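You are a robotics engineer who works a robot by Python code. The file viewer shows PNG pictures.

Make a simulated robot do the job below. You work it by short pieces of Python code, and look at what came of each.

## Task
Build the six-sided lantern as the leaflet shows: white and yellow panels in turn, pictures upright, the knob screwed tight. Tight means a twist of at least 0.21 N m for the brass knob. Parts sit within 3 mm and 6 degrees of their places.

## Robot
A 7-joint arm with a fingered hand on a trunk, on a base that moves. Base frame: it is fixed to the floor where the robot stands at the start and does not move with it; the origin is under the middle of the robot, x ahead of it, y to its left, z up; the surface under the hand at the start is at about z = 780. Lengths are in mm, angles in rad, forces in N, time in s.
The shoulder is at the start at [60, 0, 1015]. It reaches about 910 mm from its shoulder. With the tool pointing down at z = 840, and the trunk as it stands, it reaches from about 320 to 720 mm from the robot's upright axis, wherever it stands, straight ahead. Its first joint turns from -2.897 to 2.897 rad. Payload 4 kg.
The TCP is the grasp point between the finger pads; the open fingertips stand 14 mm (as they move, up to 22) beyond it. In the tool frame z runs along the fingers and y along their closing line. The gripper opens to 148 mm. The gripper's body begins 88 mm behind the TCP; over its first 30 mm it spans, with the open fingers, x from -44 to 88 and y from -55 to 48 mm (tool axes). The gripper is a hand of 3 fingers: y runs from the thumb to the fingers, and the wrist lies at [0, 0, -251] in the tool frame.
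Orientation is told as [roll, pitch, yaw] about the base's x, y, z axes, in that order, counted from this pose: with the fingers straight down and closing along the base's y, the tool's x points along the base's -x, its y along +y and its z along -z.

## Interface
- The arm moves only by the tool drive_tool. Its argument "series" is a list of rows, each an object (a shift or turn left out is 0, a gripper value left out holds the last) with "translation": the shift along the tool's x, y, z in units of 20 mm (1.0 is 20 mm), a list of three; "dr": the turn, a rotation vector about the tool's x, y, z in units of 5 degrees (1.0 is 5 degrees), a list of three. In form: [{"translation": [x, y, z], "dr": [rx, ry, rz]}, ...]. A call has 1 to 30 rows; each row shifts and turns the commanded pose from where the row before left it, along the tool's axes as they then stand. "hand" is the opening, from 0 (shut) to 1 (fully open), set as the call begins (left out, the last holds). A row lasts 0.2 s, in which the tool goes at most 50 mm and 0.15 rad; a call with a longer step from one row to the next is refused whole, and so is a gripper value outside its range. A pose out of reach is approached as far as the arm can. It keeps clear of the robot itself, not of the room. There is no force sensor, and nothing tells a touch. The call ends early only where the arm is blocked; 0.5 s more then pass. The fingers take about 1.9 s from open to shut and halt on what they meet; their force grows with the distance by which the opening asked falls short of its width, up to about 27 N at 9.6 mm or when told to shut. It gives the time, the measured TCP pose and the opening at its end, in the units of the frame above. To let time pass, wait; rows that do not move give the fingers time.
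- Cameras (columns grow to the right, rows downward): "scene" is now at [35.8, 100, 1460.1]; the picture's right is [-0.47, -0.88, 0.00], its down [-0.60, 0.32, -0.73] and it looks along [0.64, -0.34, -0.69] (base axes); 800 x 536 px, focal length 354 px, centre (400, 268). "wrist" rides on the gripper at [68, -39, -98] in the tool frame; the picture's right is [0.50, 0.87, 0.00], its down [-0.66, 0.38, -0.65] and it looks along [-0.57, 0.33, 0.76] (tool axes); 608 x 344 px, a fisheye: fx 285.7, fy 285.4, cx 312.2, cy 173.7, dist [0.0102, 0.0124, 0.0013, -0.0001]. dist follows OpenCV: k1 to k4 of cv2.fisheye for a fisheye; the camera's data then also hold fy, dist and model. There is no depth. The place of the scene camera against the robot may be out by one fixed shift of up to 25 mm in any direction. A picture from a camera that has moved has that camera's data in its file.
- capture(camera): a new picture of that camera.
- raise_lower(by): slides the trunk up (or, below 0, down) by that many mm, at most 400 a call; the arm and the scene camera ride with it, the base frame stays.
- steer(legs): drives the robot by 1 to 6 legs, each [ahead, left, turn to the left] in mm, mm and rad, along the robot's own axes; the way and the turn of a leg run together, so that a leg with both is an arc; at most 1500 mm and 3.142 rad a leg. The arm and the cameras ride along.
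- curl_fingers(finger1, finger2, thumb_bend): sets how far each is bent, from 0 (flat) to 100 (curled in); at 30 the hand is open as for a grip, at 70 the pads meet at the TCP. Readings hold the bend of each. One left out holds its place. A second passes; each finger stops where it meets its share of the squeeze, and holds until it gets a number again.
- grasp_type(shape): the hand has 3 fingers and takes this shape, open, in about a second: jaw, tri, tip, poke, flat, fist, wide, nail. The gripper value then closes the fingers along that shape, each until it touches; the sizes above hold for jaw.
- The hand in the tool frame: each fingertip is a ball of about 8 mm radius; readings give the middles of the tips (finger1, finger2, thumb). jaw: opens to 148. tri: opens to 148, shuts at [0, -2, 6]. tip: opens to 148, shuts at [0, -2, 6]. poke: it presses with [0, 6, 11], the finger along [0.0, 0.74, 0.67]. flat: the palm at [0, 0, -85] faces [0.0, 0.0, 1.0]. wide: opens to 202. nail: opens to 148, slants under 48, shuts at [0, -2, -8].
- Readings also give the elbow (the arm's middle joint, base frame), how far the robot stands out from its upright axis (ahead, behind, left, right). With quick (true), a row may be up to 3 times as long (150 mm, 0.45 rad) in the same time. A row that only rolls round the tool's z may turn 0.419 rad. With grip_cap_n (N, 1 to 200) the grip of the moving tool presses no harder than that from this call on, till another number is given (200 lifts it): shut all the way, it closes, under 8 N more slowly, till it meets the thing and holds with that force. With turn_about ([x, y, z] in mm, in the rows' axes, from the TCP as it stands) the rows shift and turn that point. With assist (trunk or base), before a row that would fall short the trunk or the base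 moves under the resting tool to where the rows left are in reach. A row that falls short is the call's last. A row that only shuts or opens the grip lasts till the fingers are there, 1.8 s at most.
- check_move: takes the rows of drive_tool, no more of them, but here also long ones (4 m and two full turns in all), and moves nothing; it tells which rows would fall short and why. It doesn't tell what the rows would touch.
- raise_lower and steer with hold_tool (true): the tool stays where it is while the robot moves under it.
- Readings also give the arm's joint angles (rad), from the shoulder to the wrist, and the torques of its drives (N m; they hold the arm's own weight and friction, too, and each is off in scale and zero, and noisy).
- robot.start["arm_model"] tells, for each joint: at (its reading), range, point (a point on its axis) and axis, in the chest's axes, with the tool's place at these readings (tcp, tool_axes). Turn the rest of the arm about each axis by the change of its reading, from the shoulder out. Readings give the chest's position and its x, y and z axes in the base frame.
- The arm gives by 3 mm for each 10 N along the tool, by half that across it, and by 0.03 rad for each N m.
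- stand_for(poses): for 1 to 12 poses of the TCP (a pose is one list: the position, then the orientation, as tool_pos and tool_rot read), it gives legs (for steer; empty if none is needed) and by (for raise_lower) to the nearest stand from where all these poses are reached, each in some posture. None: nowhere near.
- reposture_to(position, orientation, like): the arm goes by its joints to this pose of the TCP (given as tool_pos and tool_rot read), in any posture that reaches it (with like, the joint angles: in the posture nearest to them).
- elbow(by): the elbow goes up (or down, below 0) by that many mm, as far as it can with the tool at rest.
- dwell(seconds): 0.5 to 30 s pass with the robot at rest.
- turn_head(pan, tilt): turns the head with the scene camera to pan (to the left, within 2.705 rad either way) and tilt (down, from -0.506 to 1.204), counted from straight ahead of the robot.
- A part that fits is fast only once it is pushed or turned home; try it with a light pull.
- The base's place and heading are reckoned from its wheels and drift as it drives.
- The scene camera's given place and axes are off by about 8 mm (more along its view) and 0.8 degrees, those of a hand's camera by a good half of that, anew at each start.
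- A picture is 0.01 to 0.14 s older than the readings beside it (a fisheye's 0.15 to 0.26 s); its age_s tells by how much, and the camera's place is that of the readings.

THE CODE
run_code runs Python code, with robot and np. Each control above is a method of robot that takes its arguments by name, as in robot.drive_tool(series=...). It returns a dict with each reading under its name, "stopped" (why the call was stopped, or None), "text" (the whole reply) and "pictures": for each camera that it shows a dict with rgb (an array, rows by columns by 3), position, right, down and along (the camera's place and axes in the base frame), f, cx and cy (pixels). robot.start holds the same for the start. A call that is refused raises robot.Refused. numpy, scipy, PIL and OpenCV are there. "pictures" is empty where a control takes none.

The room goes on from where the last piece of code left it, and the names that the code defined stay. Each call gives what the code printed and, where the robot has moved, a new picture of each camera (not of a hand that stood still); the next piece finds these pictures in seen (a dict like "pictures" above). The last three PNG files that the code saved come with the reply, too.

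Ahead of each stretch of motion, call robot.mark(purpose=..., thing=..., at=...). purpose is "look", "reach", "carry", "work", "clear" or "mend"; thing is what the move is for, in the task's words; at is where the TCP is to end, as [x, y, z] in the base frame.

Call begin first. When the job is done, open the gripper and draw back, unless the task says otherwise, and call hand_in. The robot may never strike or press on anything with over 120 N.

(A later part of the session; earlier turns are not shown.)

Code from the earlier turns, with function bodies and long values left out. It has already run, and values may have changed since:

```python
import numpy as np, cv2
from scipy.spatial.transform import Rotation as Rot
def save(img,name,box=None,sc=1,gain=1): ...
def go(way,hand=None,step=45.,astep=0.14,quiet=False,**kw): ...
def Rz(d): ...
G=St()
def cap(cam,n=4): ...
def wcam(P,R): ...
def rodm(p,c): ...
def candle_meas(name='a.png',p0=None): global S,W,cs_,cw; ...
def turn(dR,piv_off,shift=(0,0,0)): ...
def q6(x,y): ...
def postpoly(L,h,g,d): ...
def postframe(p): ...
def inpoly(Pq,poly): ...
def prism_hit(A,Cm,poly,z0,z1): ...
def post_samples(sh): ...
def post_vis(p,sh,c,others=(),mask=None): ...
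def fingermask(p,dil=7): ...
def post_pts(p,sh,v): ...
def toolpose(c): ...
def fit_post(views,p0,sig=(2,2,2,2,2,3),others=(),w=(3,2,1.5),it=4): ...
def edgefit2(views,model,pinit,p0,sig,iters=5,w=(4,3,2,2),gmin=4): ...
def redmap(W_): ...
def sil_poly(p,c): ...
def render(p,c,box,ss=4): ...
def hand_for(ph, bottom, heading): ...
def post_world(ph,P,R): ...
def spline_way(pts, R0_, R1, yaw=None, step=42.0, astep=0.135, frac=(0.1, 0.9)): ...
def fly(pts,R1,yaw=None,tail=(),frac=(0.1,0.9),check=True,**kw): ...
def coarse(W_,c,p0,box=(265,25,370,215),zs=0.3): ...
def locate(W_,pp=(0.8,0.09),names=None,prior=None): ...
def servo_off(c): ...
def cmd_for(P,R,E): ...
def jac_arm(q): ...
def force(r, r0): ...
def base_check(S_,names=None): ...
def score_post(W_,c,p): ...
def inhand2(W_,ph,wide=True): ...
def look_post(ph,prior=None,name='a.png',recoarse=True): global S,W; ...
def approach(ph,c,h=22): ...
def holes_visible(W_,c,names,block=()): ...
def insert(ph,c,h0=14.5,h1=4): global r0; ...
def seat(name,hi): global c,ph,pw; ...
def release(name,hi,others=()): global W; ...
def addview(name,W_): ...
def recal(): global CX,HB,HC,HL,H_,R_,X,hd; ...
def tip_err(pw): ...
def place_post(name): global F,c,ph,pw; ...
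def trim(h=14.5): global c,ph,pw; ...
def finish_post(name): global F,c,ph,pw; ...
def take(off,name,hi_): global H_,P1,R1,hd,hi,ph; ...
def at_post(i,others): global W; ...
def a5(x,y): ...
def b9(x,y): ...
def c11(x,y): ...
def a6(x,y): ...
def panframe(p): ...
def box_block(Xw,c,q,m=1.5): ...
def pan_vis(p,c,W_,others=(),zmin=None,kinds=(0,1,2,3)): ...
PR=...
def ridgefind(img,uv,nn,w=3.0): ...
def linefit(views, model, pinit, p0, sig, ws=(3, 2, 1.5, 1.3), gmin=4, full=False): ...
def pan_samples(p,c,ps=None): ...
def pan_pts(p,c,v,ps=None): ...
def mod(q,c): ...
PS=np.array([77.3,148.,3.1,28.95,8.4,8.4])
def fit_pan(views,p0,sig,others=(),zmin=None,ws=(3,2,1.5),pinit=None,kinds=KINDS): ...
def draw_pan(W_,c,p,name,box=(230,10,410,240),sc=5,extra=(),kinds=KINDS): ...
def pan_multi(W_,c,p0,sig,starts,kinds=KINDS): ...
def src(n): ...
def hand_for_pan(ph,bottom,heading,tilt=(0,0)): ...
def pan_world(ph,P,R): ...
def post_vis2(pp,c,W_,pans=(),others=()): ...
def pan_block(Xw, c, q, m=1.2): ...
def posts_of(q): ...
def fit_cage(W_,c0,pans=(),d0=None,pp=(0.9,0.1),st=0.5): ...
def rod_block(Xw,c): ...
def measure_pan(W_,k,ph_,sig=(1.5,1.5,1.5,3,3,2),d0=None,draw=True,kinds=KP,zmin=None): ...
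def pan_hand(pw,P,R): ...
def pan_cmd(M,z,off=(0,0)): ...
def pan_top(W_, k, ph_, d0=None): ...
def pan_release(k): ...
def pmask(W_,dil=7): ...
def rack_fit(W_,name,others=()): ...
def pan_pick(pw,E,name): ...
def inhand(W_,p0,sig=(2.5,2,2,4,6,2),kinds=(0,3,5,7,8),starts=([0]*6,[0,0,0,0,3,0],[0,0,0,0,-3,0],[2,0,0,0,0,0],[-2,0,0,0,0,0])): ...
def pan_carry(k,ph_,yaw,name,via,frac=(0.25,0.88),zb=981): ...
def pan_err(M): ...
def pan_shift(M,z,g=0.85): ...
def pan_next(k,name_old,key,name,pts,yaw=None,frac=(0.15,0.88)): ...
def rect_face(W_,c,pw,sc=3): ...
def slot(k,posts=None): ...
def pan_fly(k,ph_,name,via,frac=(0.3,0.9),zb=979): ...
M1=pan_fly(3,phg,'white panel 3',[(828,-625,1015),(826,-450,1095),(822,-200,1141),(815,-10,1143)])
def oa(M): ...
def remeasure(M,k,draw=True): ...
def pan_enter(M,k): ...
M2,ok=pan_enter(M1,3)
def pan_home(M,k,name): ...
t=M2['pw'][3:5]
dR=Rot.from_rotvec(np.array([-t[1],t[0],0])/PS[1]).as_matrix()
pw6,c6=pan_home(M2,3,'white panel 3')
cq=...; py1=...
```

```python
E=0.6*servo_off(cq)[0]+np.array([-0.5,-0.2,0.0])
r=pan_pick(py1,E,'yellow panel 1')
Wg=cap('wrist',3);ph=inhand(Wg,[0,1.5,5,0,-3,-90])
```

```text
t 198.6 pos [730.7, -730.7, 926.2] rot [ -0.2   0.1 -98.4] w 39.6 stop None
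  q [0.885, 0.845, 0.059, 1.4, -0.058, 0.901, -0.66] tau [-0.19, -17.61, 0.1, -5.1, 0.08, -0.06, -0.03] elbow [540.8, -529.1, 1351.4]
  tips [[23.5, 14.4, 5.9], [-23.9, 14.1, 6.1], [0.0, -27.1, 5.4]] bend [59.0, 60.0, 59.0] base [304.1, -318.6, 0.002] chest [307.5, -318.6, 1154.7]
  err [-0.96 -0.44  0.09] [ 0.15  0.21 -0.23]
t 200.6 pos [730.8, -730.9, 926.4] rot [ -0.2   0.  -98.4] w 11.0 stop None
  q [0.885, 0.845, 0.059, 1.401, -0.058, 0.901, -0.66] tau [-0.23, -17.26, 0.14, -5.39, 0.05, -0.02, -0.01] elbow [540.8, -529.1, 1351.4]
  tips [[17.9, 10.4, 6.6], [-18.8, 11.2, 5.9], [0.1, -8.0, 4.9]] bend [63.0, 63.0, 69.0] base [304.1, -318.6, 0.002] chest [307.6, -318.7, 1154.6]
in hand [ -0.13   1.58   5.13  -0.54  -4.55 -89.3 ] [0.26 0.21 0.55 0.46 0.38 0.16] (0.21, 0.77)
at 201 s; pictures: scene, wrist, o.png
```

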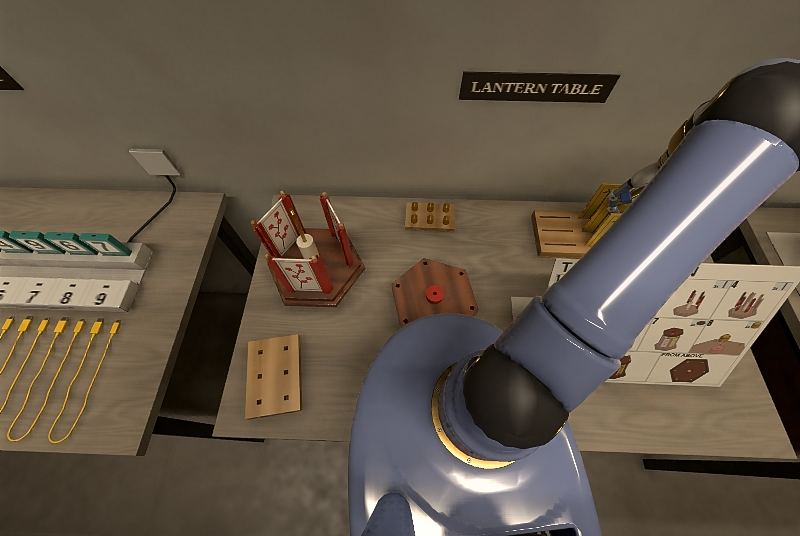

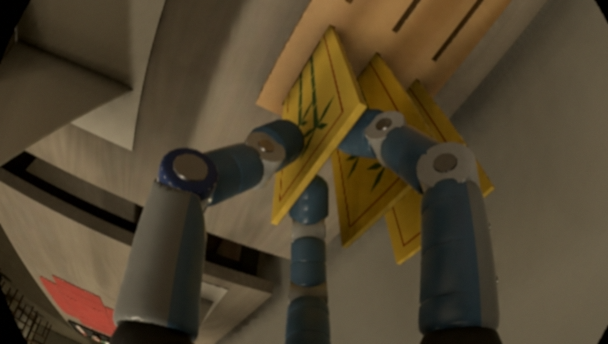

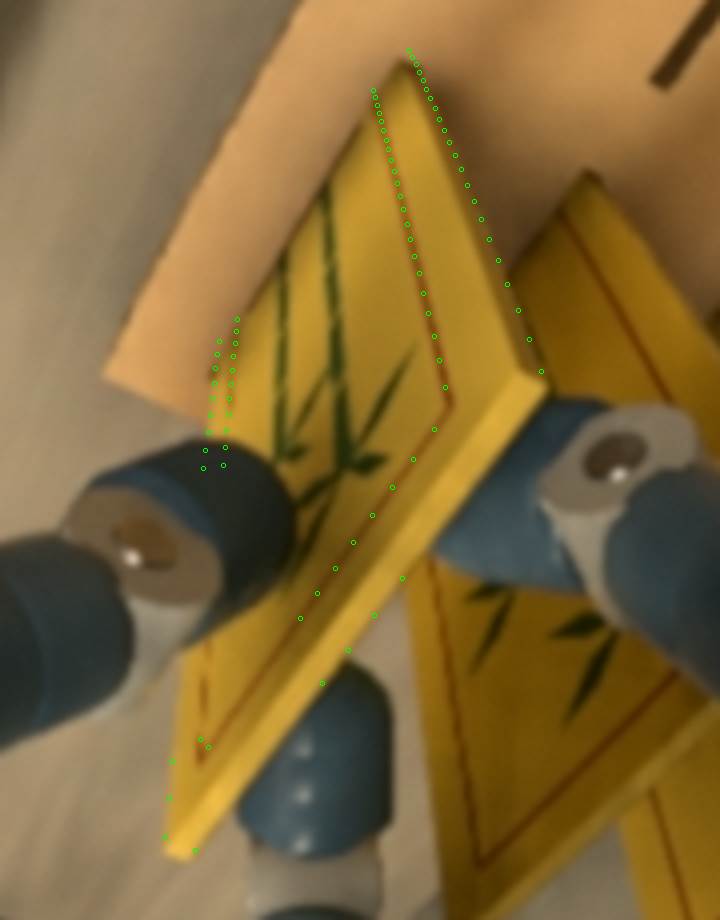

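```python
def pmask(W_,dil=7):
    im=cv2.GaussianBlur(np.asarray(W_['rgb'],np.float32),(0,0),1);m=((im[...,2]>im[...,0]*0.97)).astype(np.uint8)
    m=cv2.morphologyEx(m,cv2.MORPH_OPEN,np.ones((3,3),np.uint8))
    if W_.get('model')=='fisheye':
        if W_.get('open'): m[135:,95:200]=1;m[108:175,200:268]=1;m[104:155,378:425]=1;m[130:,400:510]=1;m[225:,285:330]=1
        else: m[135:,95:215]=1;m[125:190,200:306]=1;m[110:150,368:420]=1;m[130:,400:510]=1;m[215:,285:330]=1
    return cv2.dilate(m,np.ones((dil,dil),np.uint8))>0
phg=ph+[0.2,1.2,-0.9,-0.6,-3.6,-0.8]
M1=pan_fly(0,phg,'yellow panel 1',[(734,-712,1015),(732,-520,1100),(710,-220,1141)],frac=(0.25,0.9))
```

```text
t 205.6 pos [700.0, -80.8, 1121.9] rot [  3.3  -0.5 -37.8] w 9.3 stop None
  q [0.063, 0.209, 0.764, 1.866, -0.159, 1.07, -0.148] tau [0.16, -8.87, 1.1, -5.91, 0.15, -0.12, -0.05] elbow [464.0, -299.2, 1478.1]
  tips [[18.2, 9.5, 4.7], [-17.7, 9.0, 5.8], [0.7, -5.5, 4.4]] bend [63.0, 63.0, 71.0] base [304.1, -318.6, 0.002] chest [305.3, -317.3, 1154.4]
  err [ 0.26  0.49 -0.72] [ 0.08 -0.08 -0.15]
cam d [-1.32  0.04  0.65  0.03  0.06 -0.1 ] sd [0.46 0.46 0.45] fit 0.29 0.6
 posts {0: [0.4, -0.3, -0.5], 1: [0.0, 0.3, -0.6]}
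 panel in hand [ -0.11   3.     5.46  -2.31  -6.62 -90.64] sd [0.28 0.07 0.4  0.26 0.12 0.11] 0.13 0.91
 bottom off: out -1.64 along -2.41 z 980.7  heading -0.99  tilt(out,along) -1.86 -1.13  span 89.32
at 206 s; pictures: scene, wrist, o.png
```

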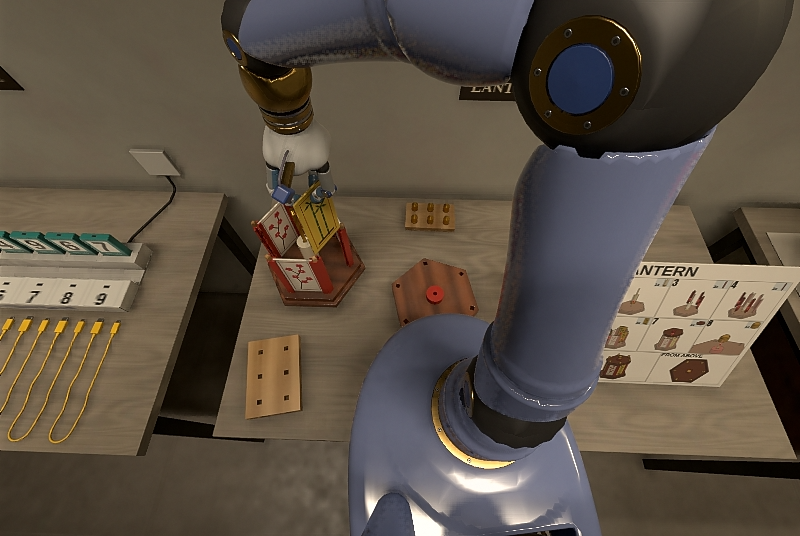

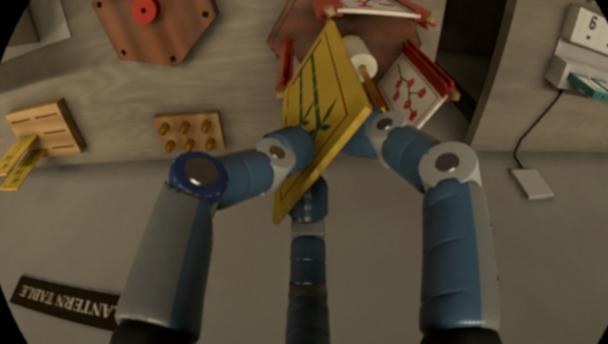

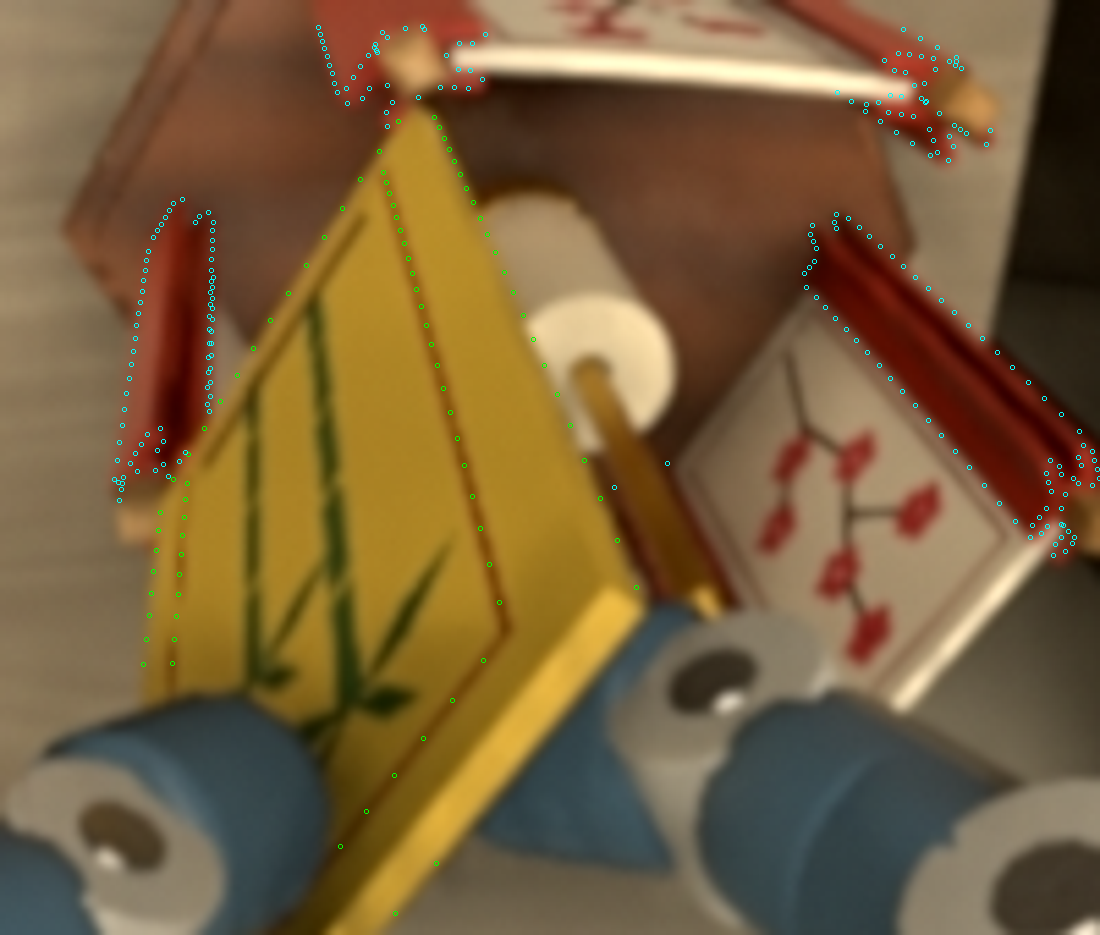

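```python
M2,ok=pan_enter(M1,0)
```

```text
cam d [-1.17  0.69  0.57  0.11  0.   -0.2 ] sd [0.45 0.45 0.41] fit 0.29 0.65
 posts {0: [0.2, -0.1, -0.0], 1: [0.0, 0.2, -0.0]}
 panel in hand [ -0.17   3.15   5.44  -2.18  -8.28 -90.66] sd [0.27 0.07 0.42 0.25 0.12 0.12] 0.17 0.92
 bottom off: out 1.04 along 0.18 z 964.6  heading -0.13  tilt(out,along) -0.34 -1.27  span 89.69
cam d [-1.65  0.1   0.16  0.1   0.03 -0.24] sd [0.44 0.45 0.42] fit 0.21 0.63
 posts {0: [0.1, 0.0, 0.1], 1: [0.1, 0.3, -0.6]}
 panel in hand [ -0.14   3.1    5.42  -2.19  -7.49 -90.65] sd [0.28 0.07 0.42 0.25 0.12 0.12] 0.13 0.92
 bottom off: out 0.49 along 0.63 z 963.5  heading -0.27  tilt(out,along) -1.18 -1.19  span 89.81
force [1.1 0.2 0.5]
cam d [-1.48  0.83 -0.66  0.15 -0.01 -0.23] sd [0.44 0.43 0.37] fit 0.26 0.65
 posts {0: [0.0, 0.1, 0.8], 1: [0.1, 0.0, -0.5]}
 panel in hand [ -0.18   3.12   5.5   -2.12  -8.17 -90.65] sd [0.27 0.07 0.41 0.25 0.12 0.12] 0.14 0.87
 bottom off: out 0.48 along 0.15 z 952.6  heading -0.08  tilt(out,along) -0.64 -1.01  span 90.05
entered True
at 208 s; pictures: scene, wrist, o.png
```

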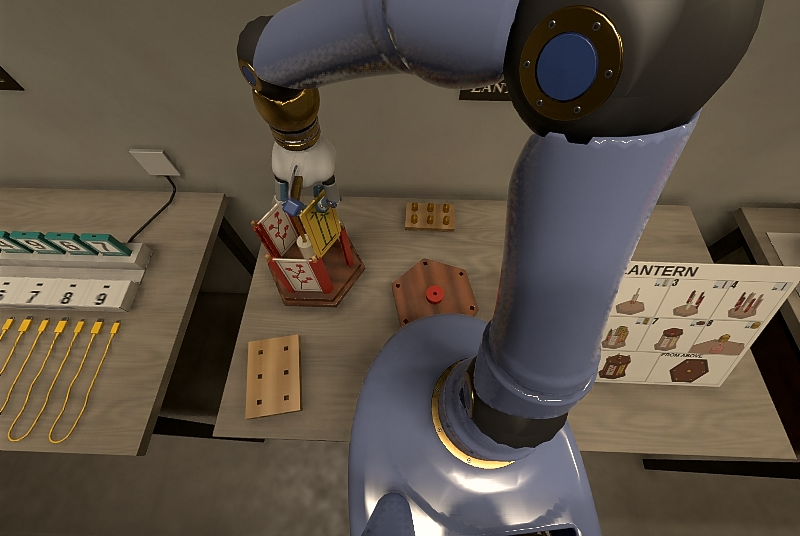

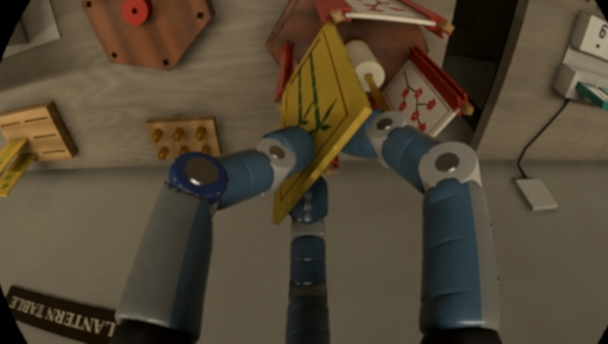

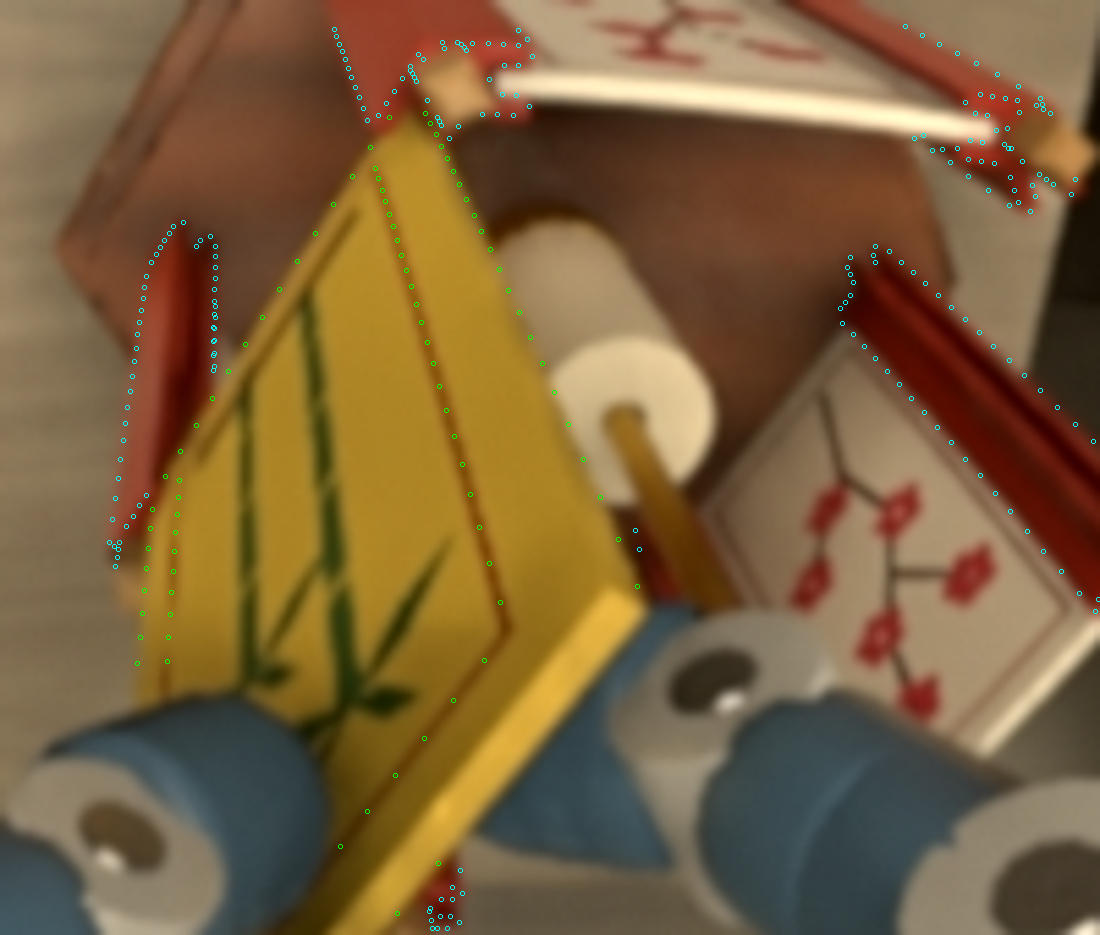

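```python
pw6,c6=pan_home(M2,0,'yellow panel 1');save(M2['Wh']['rgb'],'h.png',None,1.5,1.3)
if pw6[2]<961.6:
    py2,cq,Wq=pan_next(0,'yellow panel 1','y2','yellow panel 2',[(700,-88,1012),(712,-220,1036),(765,-620,1022)])
```

```text
t 210.4 pos [700.2, -80.7, 952.9] rot [  3.3  -0.4 -37. ] w 8.9 stop None
  q [-0.127, 0.506, 0.574, 2.075, -0.452, 0.621, 0.08] tau [-0.04, -11.26, 1.84, -3.45, 0.06, -0.1, -0.03] elbow [553.6, -273.1, 1433.9]
  tips [[18.2, 9.5, 4.7], [-17.7, 9.0, 5.8], [0.2, -5.3, 5.3]] bend [63.0, 63.0, 72.0] base [304.1, -318.6, 0.002] chest [305.4, -317.3, 1154.4]
  err [-0.44  0.31  0.32] [ 0.38  0.06 -0.08]
cam d [-1.85  0.56  0.54  0.19  0.03 -0.13] posts [[-0.3, 0.4, -0.2], [-0.6, 0.3, 1.0], [0.7, -0.4, 0.4], [-0.0, -0.0, -0.0], [-0.4, -0.4, 0.6], [0.3, -0.0, -0.4]]
top [ 700.85  -78.97  961.03   -0.04   -0.06 -127.9 ] [0.52 0.46 0.69 0.27 0.25 0.14] 0.28 0.82 expected from the hand 959.22
t 216.7 pos [769.8, -736.7, 972.9] rot [ -0.1  -0.1 -98.3] w 38.3 stop None
  q [0.888, 0.871, 0.148, 1.197, -0.131, 1.082, -0.585] tau [-0.64, -18.2, 0.63, -5.63, -0.01, -0.06, 0.03] elbow [548.0, -530.0, 1345.7]
  tips [[23.4, 13.1, 5.7], [-24.3, 13.5, 6.3], [0.8, -27.5, 6.0]] bend [60.0, 60.0, 60.0] base [304.1, -318.6, 0.002] chest [304.4, -318.1, 1153.1]
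  err [-1.32 -0.54  0.9 ] [-0.04  0.12 -0.12]
y2 [ 774.72 -736.99  931.25   -5.15   -0.12  171.96] [0.14 0.24 0.56 0.38 0.62 0.13] (0.13, 0.77)
E [-1.65 -1.79  0.56]
at 217 s; pictures: scene, wrist, h.png, o.png
```

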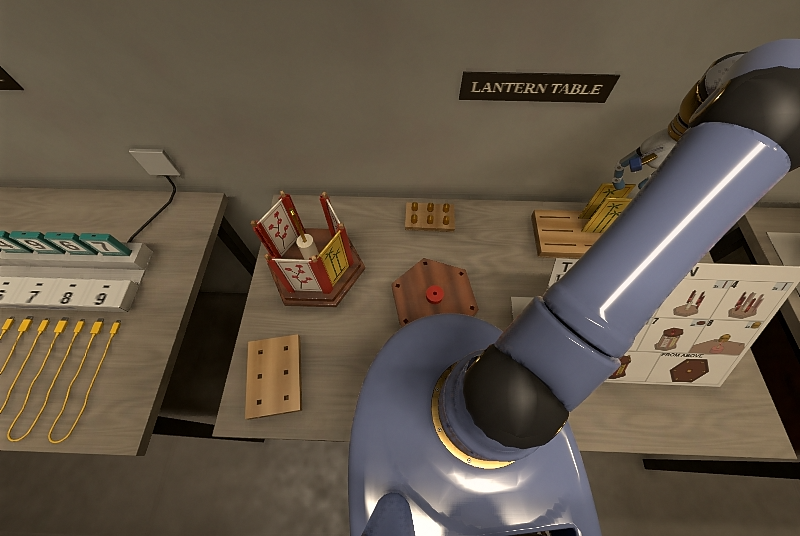

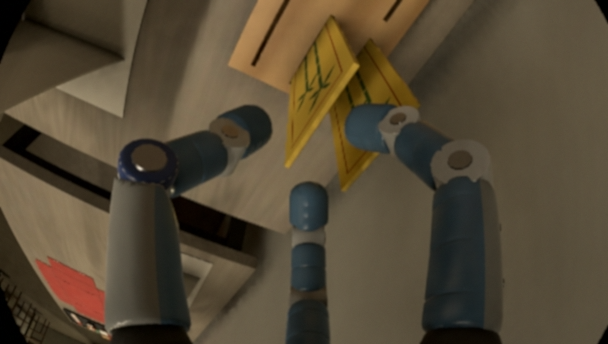

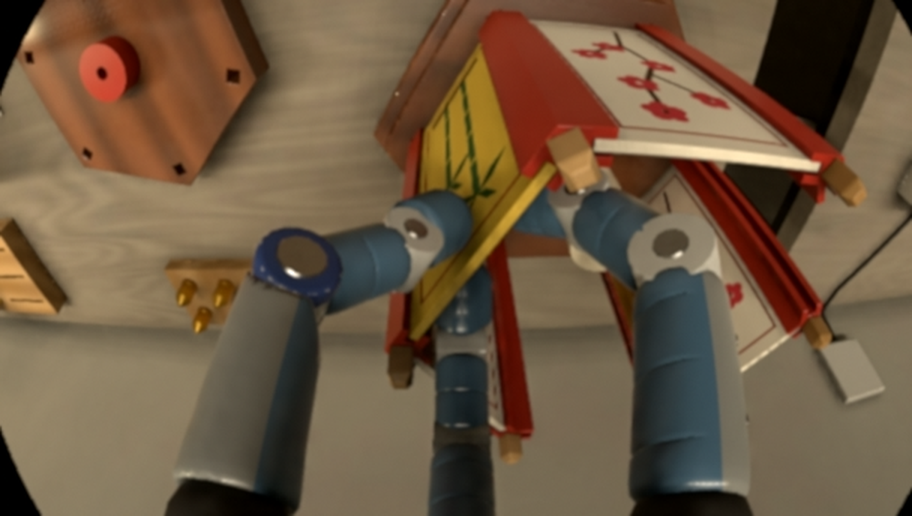

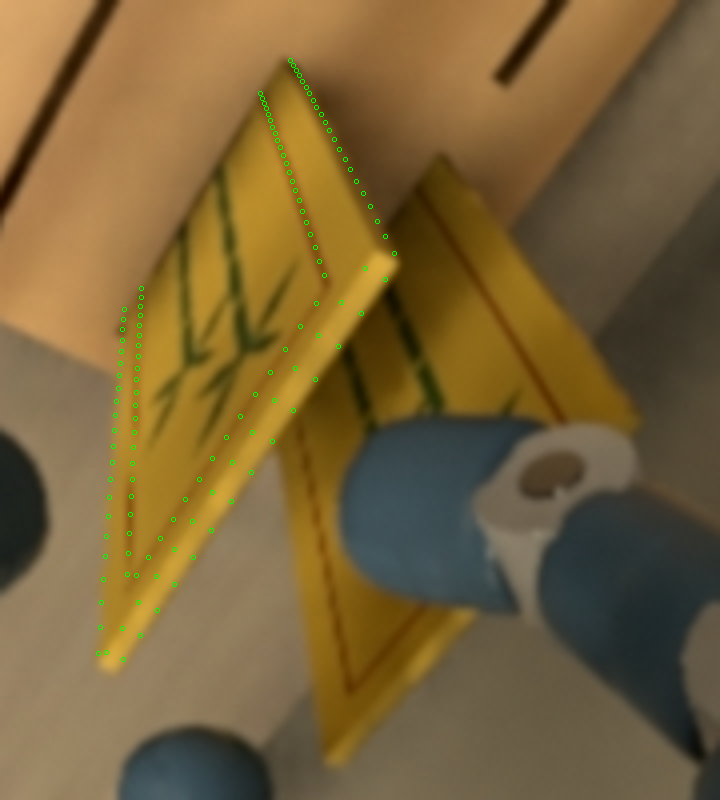

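```python
PR['y3']=[816.6,-742.9,931.8,-5,0,171.8]
E=0.6*servo_off(cq)[0]+np.array([-0.5,-0.2,0.0])
r=pan_pick(py2,E,'yellow panel 2')
Wg=cap('wrist',3);ph=inhand(Wg,[0,1.5,5,0,-3,-90])
if abs(ph[0])<2.5 and 2<ph[2]<9 and r['gripper_width']<12.5:
    phg=ph+[0.2,1.3,-0.5,-0.9,-3.2,-1.0]
    M1=pan_fly(2,phg,'yellow panel 2',[(777,-717,1015),(795,-520,1100),(820,-200,1141)],frac=(0.25,0.9))
```

```text
t 217.4 pos [773.1, -736.5, 925.4] rot [ -0.1  -0.1 -98.3] w 38.3 stop None
  q [0.897, 0.944, 0.173, 1.213, -0.171, 1.0, -0.557] tau [-0.12, -17.9, 0.81, -5.83, 0.04, -0.05, -0.05] elbow [555.1, -541.2, 1324.3]
  tips [[23.4, 13.1, 5.7], [-24.3, 13.5, 6.3], [0.8, -27.5, 6.0]] bend [60.0, 60.0, 60.0] base [304.1, -318.6, 0.002] chest [305.2, -317.8, 1153.4]
  err [-0.73 -1.13 -0.89] [-0.04  0.12 -0.12]
t 219.5 pos [773.2, -736.5, 925.8] rot [ -0.1  -0.1 -98.3] w 10.8 stop None
  q [0.897, 0.944, 0.173, 1.213, -0.171, 0.998, -0.557] tau [-0.22, -18.19, 0.87, -5.71, 0.05, 0.0, -0.01] elbow [555.4, -541.6, 1322.8]
  tips [[18.0, 10.7, 6.1], [-18.0, 10.4, 6.9], [0.4, -6.6, 5.3]] bend [63.0, 63.0, 69.0] base [304.1, -318.6, 0.002] chest [305.2, -317.7, 1153.4]
in hand [ -0.53   1.72   5.65  -0.85  -5.67 -89.54] [0.25 0.21 0.54 0.48 0.4  0.16] (0.2, 0.77)
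t 225.0 pos [824.9, -31.0, 1121.9] rot [  3.3  -0.7 -97.1] w 9.1 stop None
  q [-0.309, 0.593, 0.443, 1.267, -0.305, 1.307, 0.885] tau [0.02, -15.44, 1.92, -5.93, 0.1, -0.14, -0.05] elbow [567.8, -236.8, 1414.8]
  tips [[18.4, 9.5, 5.9], [-17.5, 10.1, 5.1], [0.6, -6.2, 4.9]] bend [63.0, 63.0, 71.0] base [304.1, -318.6, 0.002] chest [306.6, -318.1, 1154.5]
  err [ 1.37 -2.79  0.21] [-0.05  0.17  0.12]
cam d [-0.52  1.02 -0.37  0.05  0.1  -0.01] sd [0.47 0.48 0.55] fit 0.37 0.54
 posts {2: [0.1, -0.2, 0.9], 3: [0.0, -0.1, 0.0]}
 panel in hand [ -0.29   2.79   4.45   1.08  -6.87 -90.37] sd [0.18 0.26 0.49 0.15 0.23 0.13] 0.13 0.92
 bottom off: out -0.97 along 4.21 z 979.3  heading 0.17  tilt(out,along) -1.49 2.99  span 90.09
at 225 s; pictures: scene, wrist, o.png
```

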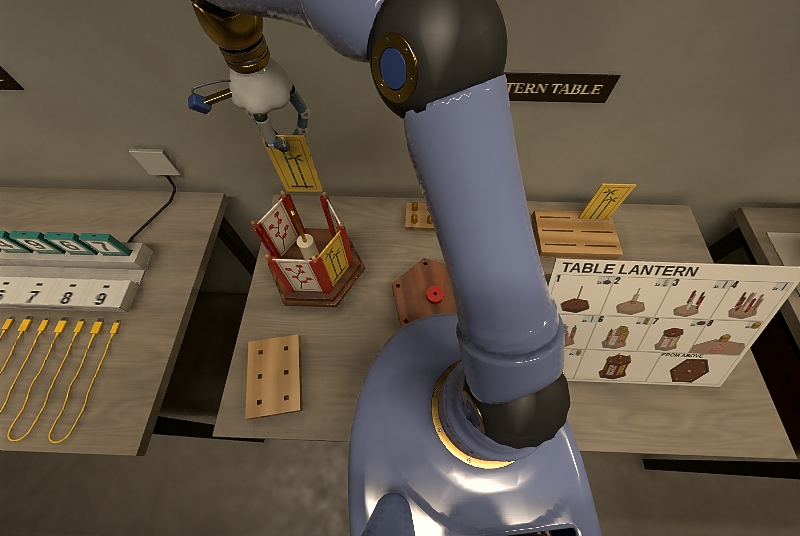

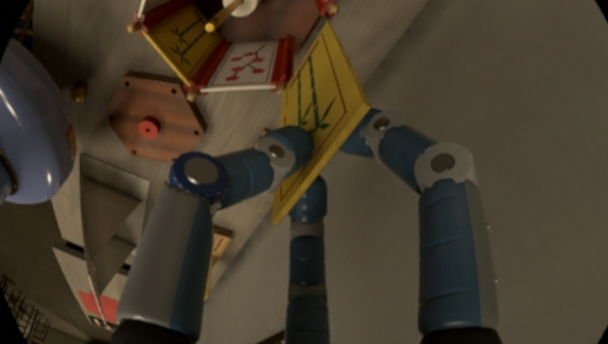

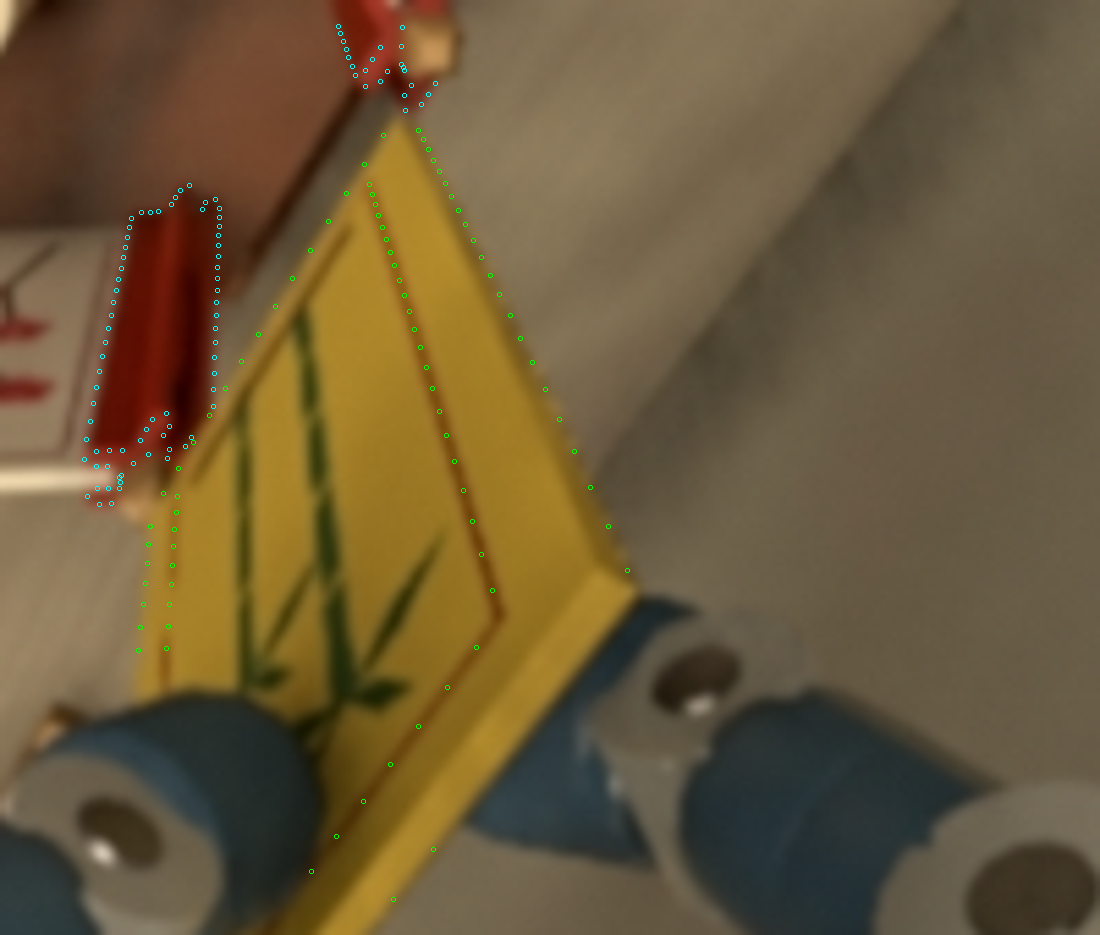

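```python
def pan_enter(M,k):
    P,R=pan_shift(M,976.3,0.9);dh=(M['hd']-M['pw'][5]+180)%360-180
    if abs(dh)>0.4: R=Rz(dh*0.8)@R
    av=np.array([-np.sin(np.radians(M['hd'])),np.cos(np.radians(M['hd']))]);t=av*(M['pw'][3:5]@av)*0.65
    if np.linalg.norm(t)>1.2:
        dR=Rot.from_rotvec(np.array([-t[1],t[0],0])/PS[1]).as_matrix();piv=P+[0,0,-143];P=piv+dR@(P-piv);R=dR@R
    r=go([(P,R),(P+[0,0,-11.3],R)],step=8,quiet=True);M=remeasure(M,k)
    for i in range(3):
        o,a,zb=oa(M)
        if abs(o)<0.62 and abs(a)<0.85: break
        r=go([pan_shift(M,max(zb-1.2,963.2) if zb>963.2 else zb,0.85)],step=8,quiet=True);M=remeasure(M,k)
    else:
        o,a,zb=oa(M)
        if not(abs(o)<0.62 and abs(a)<0.85): print('not centred');return M,False
    z0=M['ph'][2];rf=G.r
    r=go([pan_shift(M,953,0.5)],step=4.5,quiet=True);print('force',force(r,rf).round(1));M=remeasure(M,k)
    ok=abs(M['ph'][2]-z0)<1.8 and oa(M)[2]<956;print('entered',ok);return M,ok
M2,ok=pan_enter(M1,2)
```

```text
cam d [-0.66  0.18 -1.98 -0.19  0.15 -0.07] sd [0.46 0.47 0.52] fit 0.29 0.52
 posts {2: [0.7, -1.2, 1.0], 3: [-0.7, 0.3, 0.7]}
 panel in hand [ -0.42   2.88   4.67   1.4   -8.73 -90.38] sd [0.18 0.25 0.47 0.15 0.25 0.13] 0.11 0.86
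 bottom off: out 0.96 along -0.21 z 962.7  heading -0.94  tilt(out,along) 0.47 1.34  span 91.34
cam d [-0.31  0.78 -1.22 -0.05  0.08 -0.12] sd [0.46 0.47 0.51] fit 0.27 0.62
 posts {2: [0.4, 0.2, 0.3], 3: [-0.3, 0.1, 1.0]}
 panel in hand [ -0.29   2.85   4.36   1.23  -7.39 -90.45] sd [0.18 0.25 0.46 0.15 0.26 0.13] 0.16 0.84
 bottom off: out 0.04 along 0.21 z 963.5  heading -0.44  tilt(out,along) -1.00 0.90  span 89.76
force [ 0.2 -0.2  0.5]
cam d [-0.66  0.12 -0.64 -0.03  0.08 -0.15] sd [0.45 0.46 0.49] fit 0.24 0.58
 posts {2: [0.4, 0.1, 0.3], 3: [-0.2, 0.2, 1.0]}
 panel in hand [ -0.2    3.09   4.01   1.34  -8.83 -90.47] sd [0.18 0.24 0.46 0.15 0.25 0.13] 0.15 0.87
 bottom off: out 0.29 along -0.21 z 953.4  heading -0.45  tilt(out,along) 0.41 0.85  span 90.04
entered True
at 227 s; pictures: scene, wrist, o.png
```

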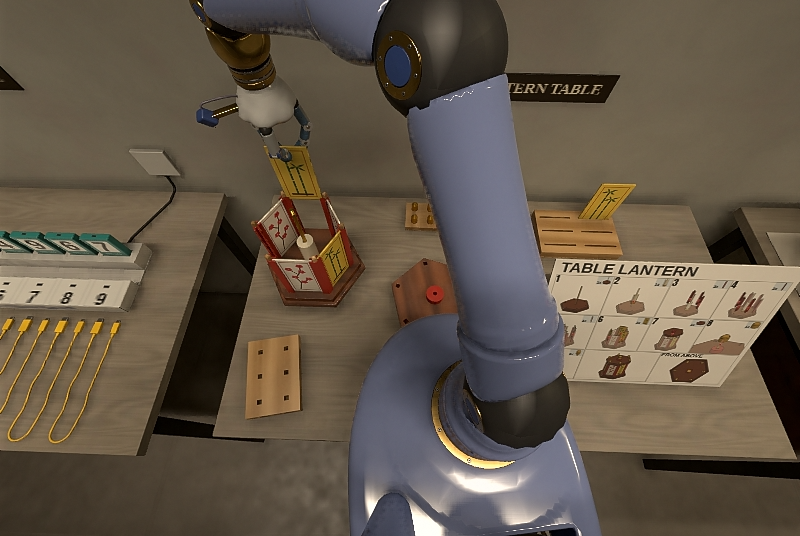

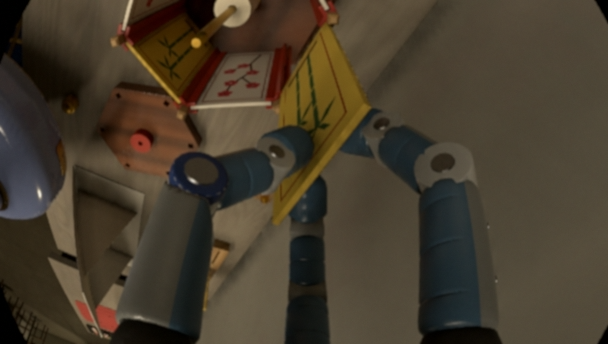

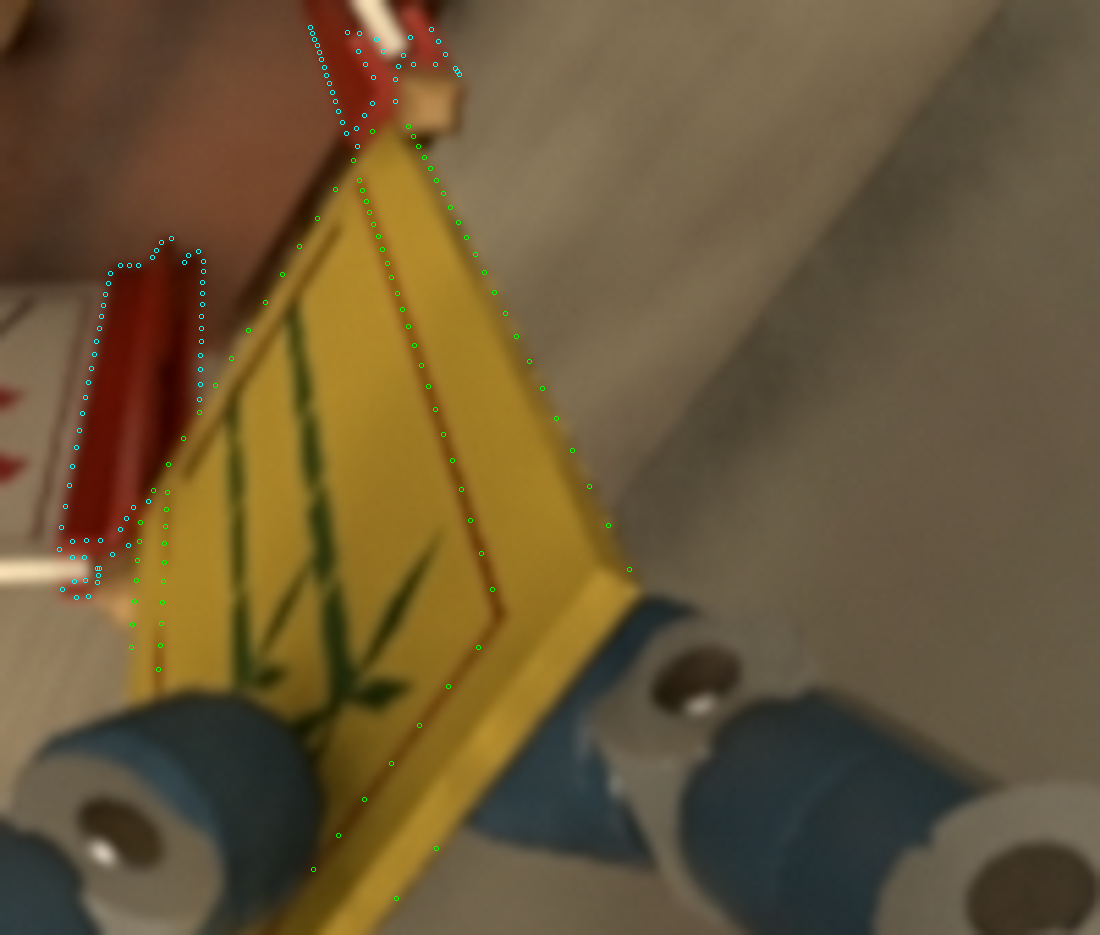

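```python
pw6,c6=pan_home(M2,2,'yellow panel 2');save(M2['Wh']['rgb'],'h.png',None,1.5,1.3);WROD2=(M2['Wh'],c6)
if pw6[2]<961.6:
    py3,cq,Wq=pan_next(2,'yellow panel 2','y3','yellow panel 3',[(828,-34,1015),(828,-180,1040),(816,-620,1022)])
```

```text
t 229.8 pos [825.0, -28.8, 954.5] rot [  3.3   0.2 -97.2] w 8.4 stop None
  q [-0.318, 0.778, 0.391, 1.501, -0.398, 0.892, 0.974] tau [-0.32, -14.63, 1.57, -3.93, 0.03, -0.12, 0.03] elbow [610.0, -221.3, 1372.4]
  tips [[18.4, 9.5, 5.9], [-17.5, 10.1, 5.1], [0.6, -6.2, 4.9]] bend [63.0, 63.0, 71.0] base [304.1, -318.6, 0.002] chest [306.3, -318.1, 1155.0]
  err [ 1.51 -1.41  1.06] [-0.07  0.22  0.07]
cam d [-0.45 -0.05  0.22 -0.13  0.04 -0.2 ] posts [[0.2, -0.4, -0.4], [-0.0, 0.0, 0.0], [0.2, -0.8, -0.3], [-0.2, 0.1, 1.6], [0.0, 0.0, 0.0], [0.0, 0.0, 0.0]]
top [825.85 -28.43 960.51  -0.34   0.06 172.31] [0.36 0.6  0.71 0.23 0.3  0.12] 0.23 0.82 expected from the hand 958.84
t 236.3 pos [814.9, -742.9, 969.5] rot [  0.1   0.1 -98.2] w 37.1 stop None
  q [0.883, 1.021, 0.274, 0.934, -0.248, 1.215, -0.503] tau [-0.42, -19.44, 1.2, -5.74, 0.01, -0.05, 0.03] elbow [567.0, -544.9, 1302.0]
  tips [[23.6, 14.2, 5.4], [-23.9, 13.7, 5.8], [-0.3, -27.4, 5.8]] bend [60.0, 60.0, 60.0] base [304.1, -318.6, 0.002] chest [306.6, -318.1, 1154.8]
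  err [ 0.68 -0.34 -2.5 ] [ 0.11 -0.07 -0.01]
y3 [ 815.79 -741.55  930.9    -5.22   -0.76  171.83] [0.13 0.23 0.54 0.36 0.61 0.12] (0.15, 0.81)
E [-0.53 -0.77 -1.69]
at 236 s; pictures: scene, wrist, h.png, o.png
```

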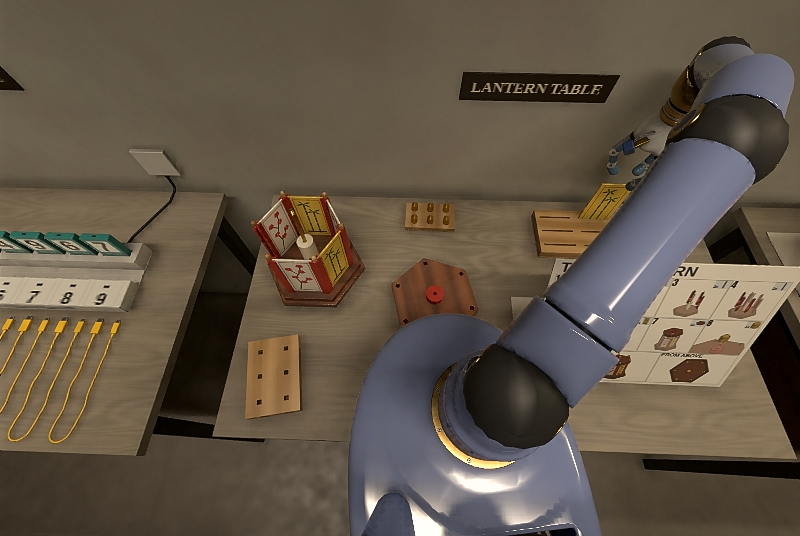

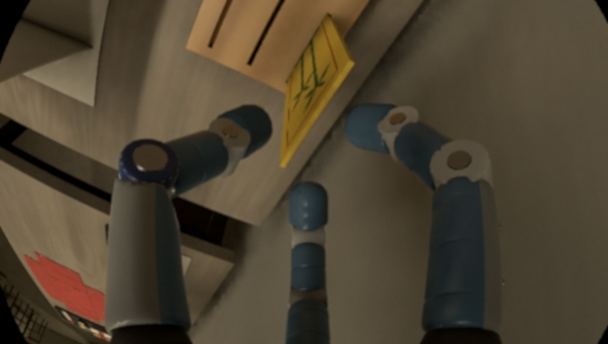

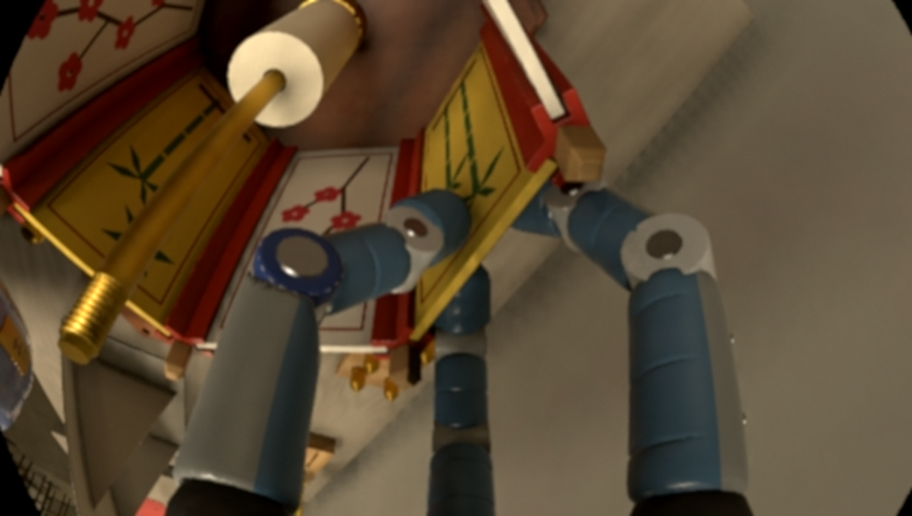

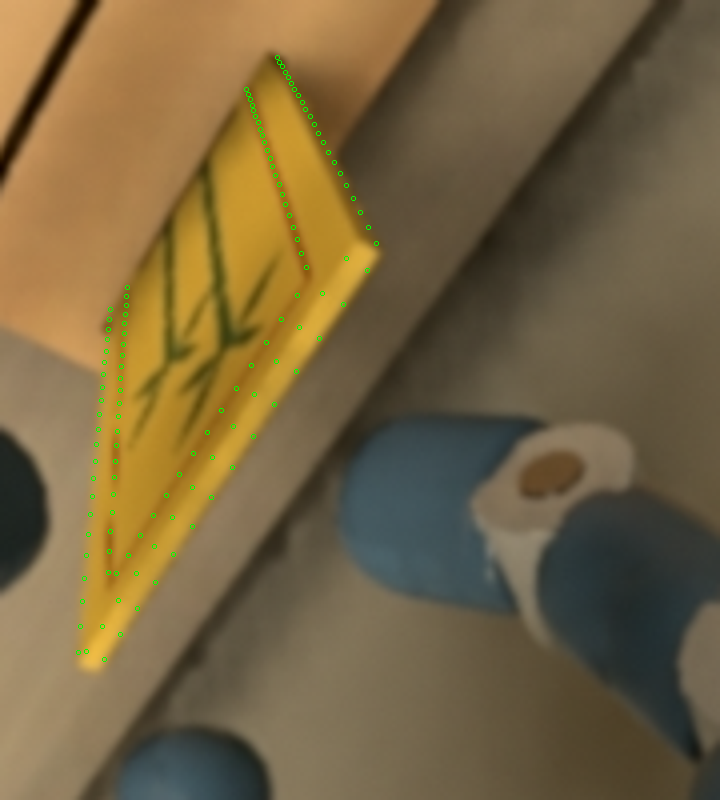

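```python
E=0.6*servo_off(cq)[0]+np.array([-0.5,-0.2,0.0])
r=pan_pick(py3,E,'yellow panel 3')
Wg=cap('wrist',3);ph=inhand(Wg,[0,1.5,5,0,-3,-90])
if abs(ph[0])<2.5 and 2<ph[2]<9 and r['gripper_width']<12.5:
    phg=ph+[0.2,1.3,-0.6,0,-2.8,-1.0]
    M1=pan_fly(4,phg,'yellow panel 3',[(812,-722,1012),(775,-520,1098),(705,-190,1146),(688,-15,1148)],frac=(0.2,0.9))
```

```text
t 237.2 pos [814.5, -740.3, 926.3] rot [  0.1   0.1 -98.2] w 37.1 stop None
  q [0.88, 1.066, 0.262, 0.983, -0.253, 1.121, -0.494] tau [-0.25, -19.61, 1.39, -5.51, 0.06, -0.07, -0.01] elbow [573.1, -552.7, 1286.8]
  tips [[23.6, 14.2, 5.4], [-23.9, 13.7, 5.8], [-0.3, -27.4, 5.8]] bend [60.0, 60.0, 60.0] base [304.1, -318.6, 0.002] chest [306.6, -318.2, 1154.8]
  err [ 0.27  0.24 -1.17] [ 0.11 -0.07 -0.01]
t 239.2 pos [814.7, -740.2, 926.5] rot [  0.1   0.1 -98.2] w 10.7 stop None
  q [0.881, 1.065, 0.262, 0.984, -0.253, 1.119, -0.494] tau [-0.24, -19.31, 1.39, -5.77, 0.07, 0.01, -0.01] elbow [572.4, -550.4, 1287.7]
  tips [[17.9, 10.7, 6.6], [-18.0, 10.6, 5.6], [0.2, -7.3, 4.8]] bend [63.0, 63.0, 69.0] base [304.1, -318.6, 0.002] chest [306.6, -318.2, 1154.8]
in hand [  0.35   1.48   4.77  -0.13  -4.67 -89.48] [0.26 0.21 0.55 0.53 0.4  0.16] (0.1, 0.71)
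t 245.1 pos [721.0, 55.3, 1123.7] rot [   2.8    0.  -157.2] w 9.4 stop None
  q [-0.375, 0.614, 0.735, 1.328, -0.445, 1.381, 2.288] tau [0.05, -14.63, 2.9, -5.65, 0.07, -0.06, -0.06] elbow [557.4, -214.1, 1413.1]
  tips [[18.2, 10.3, 6.6], [-19.0, 8.7, 6.1], [-0.3, -5.1, 5.8]] bend [63.0, 63.0, 70.0] base [304.1, -318.6, 0.002] chest [306.4, -317.9, 1154.7]
  err [ 1.99 -1.75  1.  ] [0.15 0.01 0.04]
cam d [-0.25  1.22  0.8  -0.03  0.13 -0.16] sd [0.47 0.47 0.47] fit 0.23 0.63
 posts {4: [-0.4, -0.4, -0.5], 5: [-0.1, -0.4, -1.4]}
 panel in hand [  0.48   2.35   4.66  -2.79  -7.37 -90.89] sd [0.14 0.28 0.48 0.18 0.22 0.12] 0.11 0.87
 bottom off: out 0.25 along -2.82 z 982.3  heading -0.62  tilt(out,along) 0.29 -2.33  span 89.66
at 245 s; pictures: scene, wrist, o.png
```

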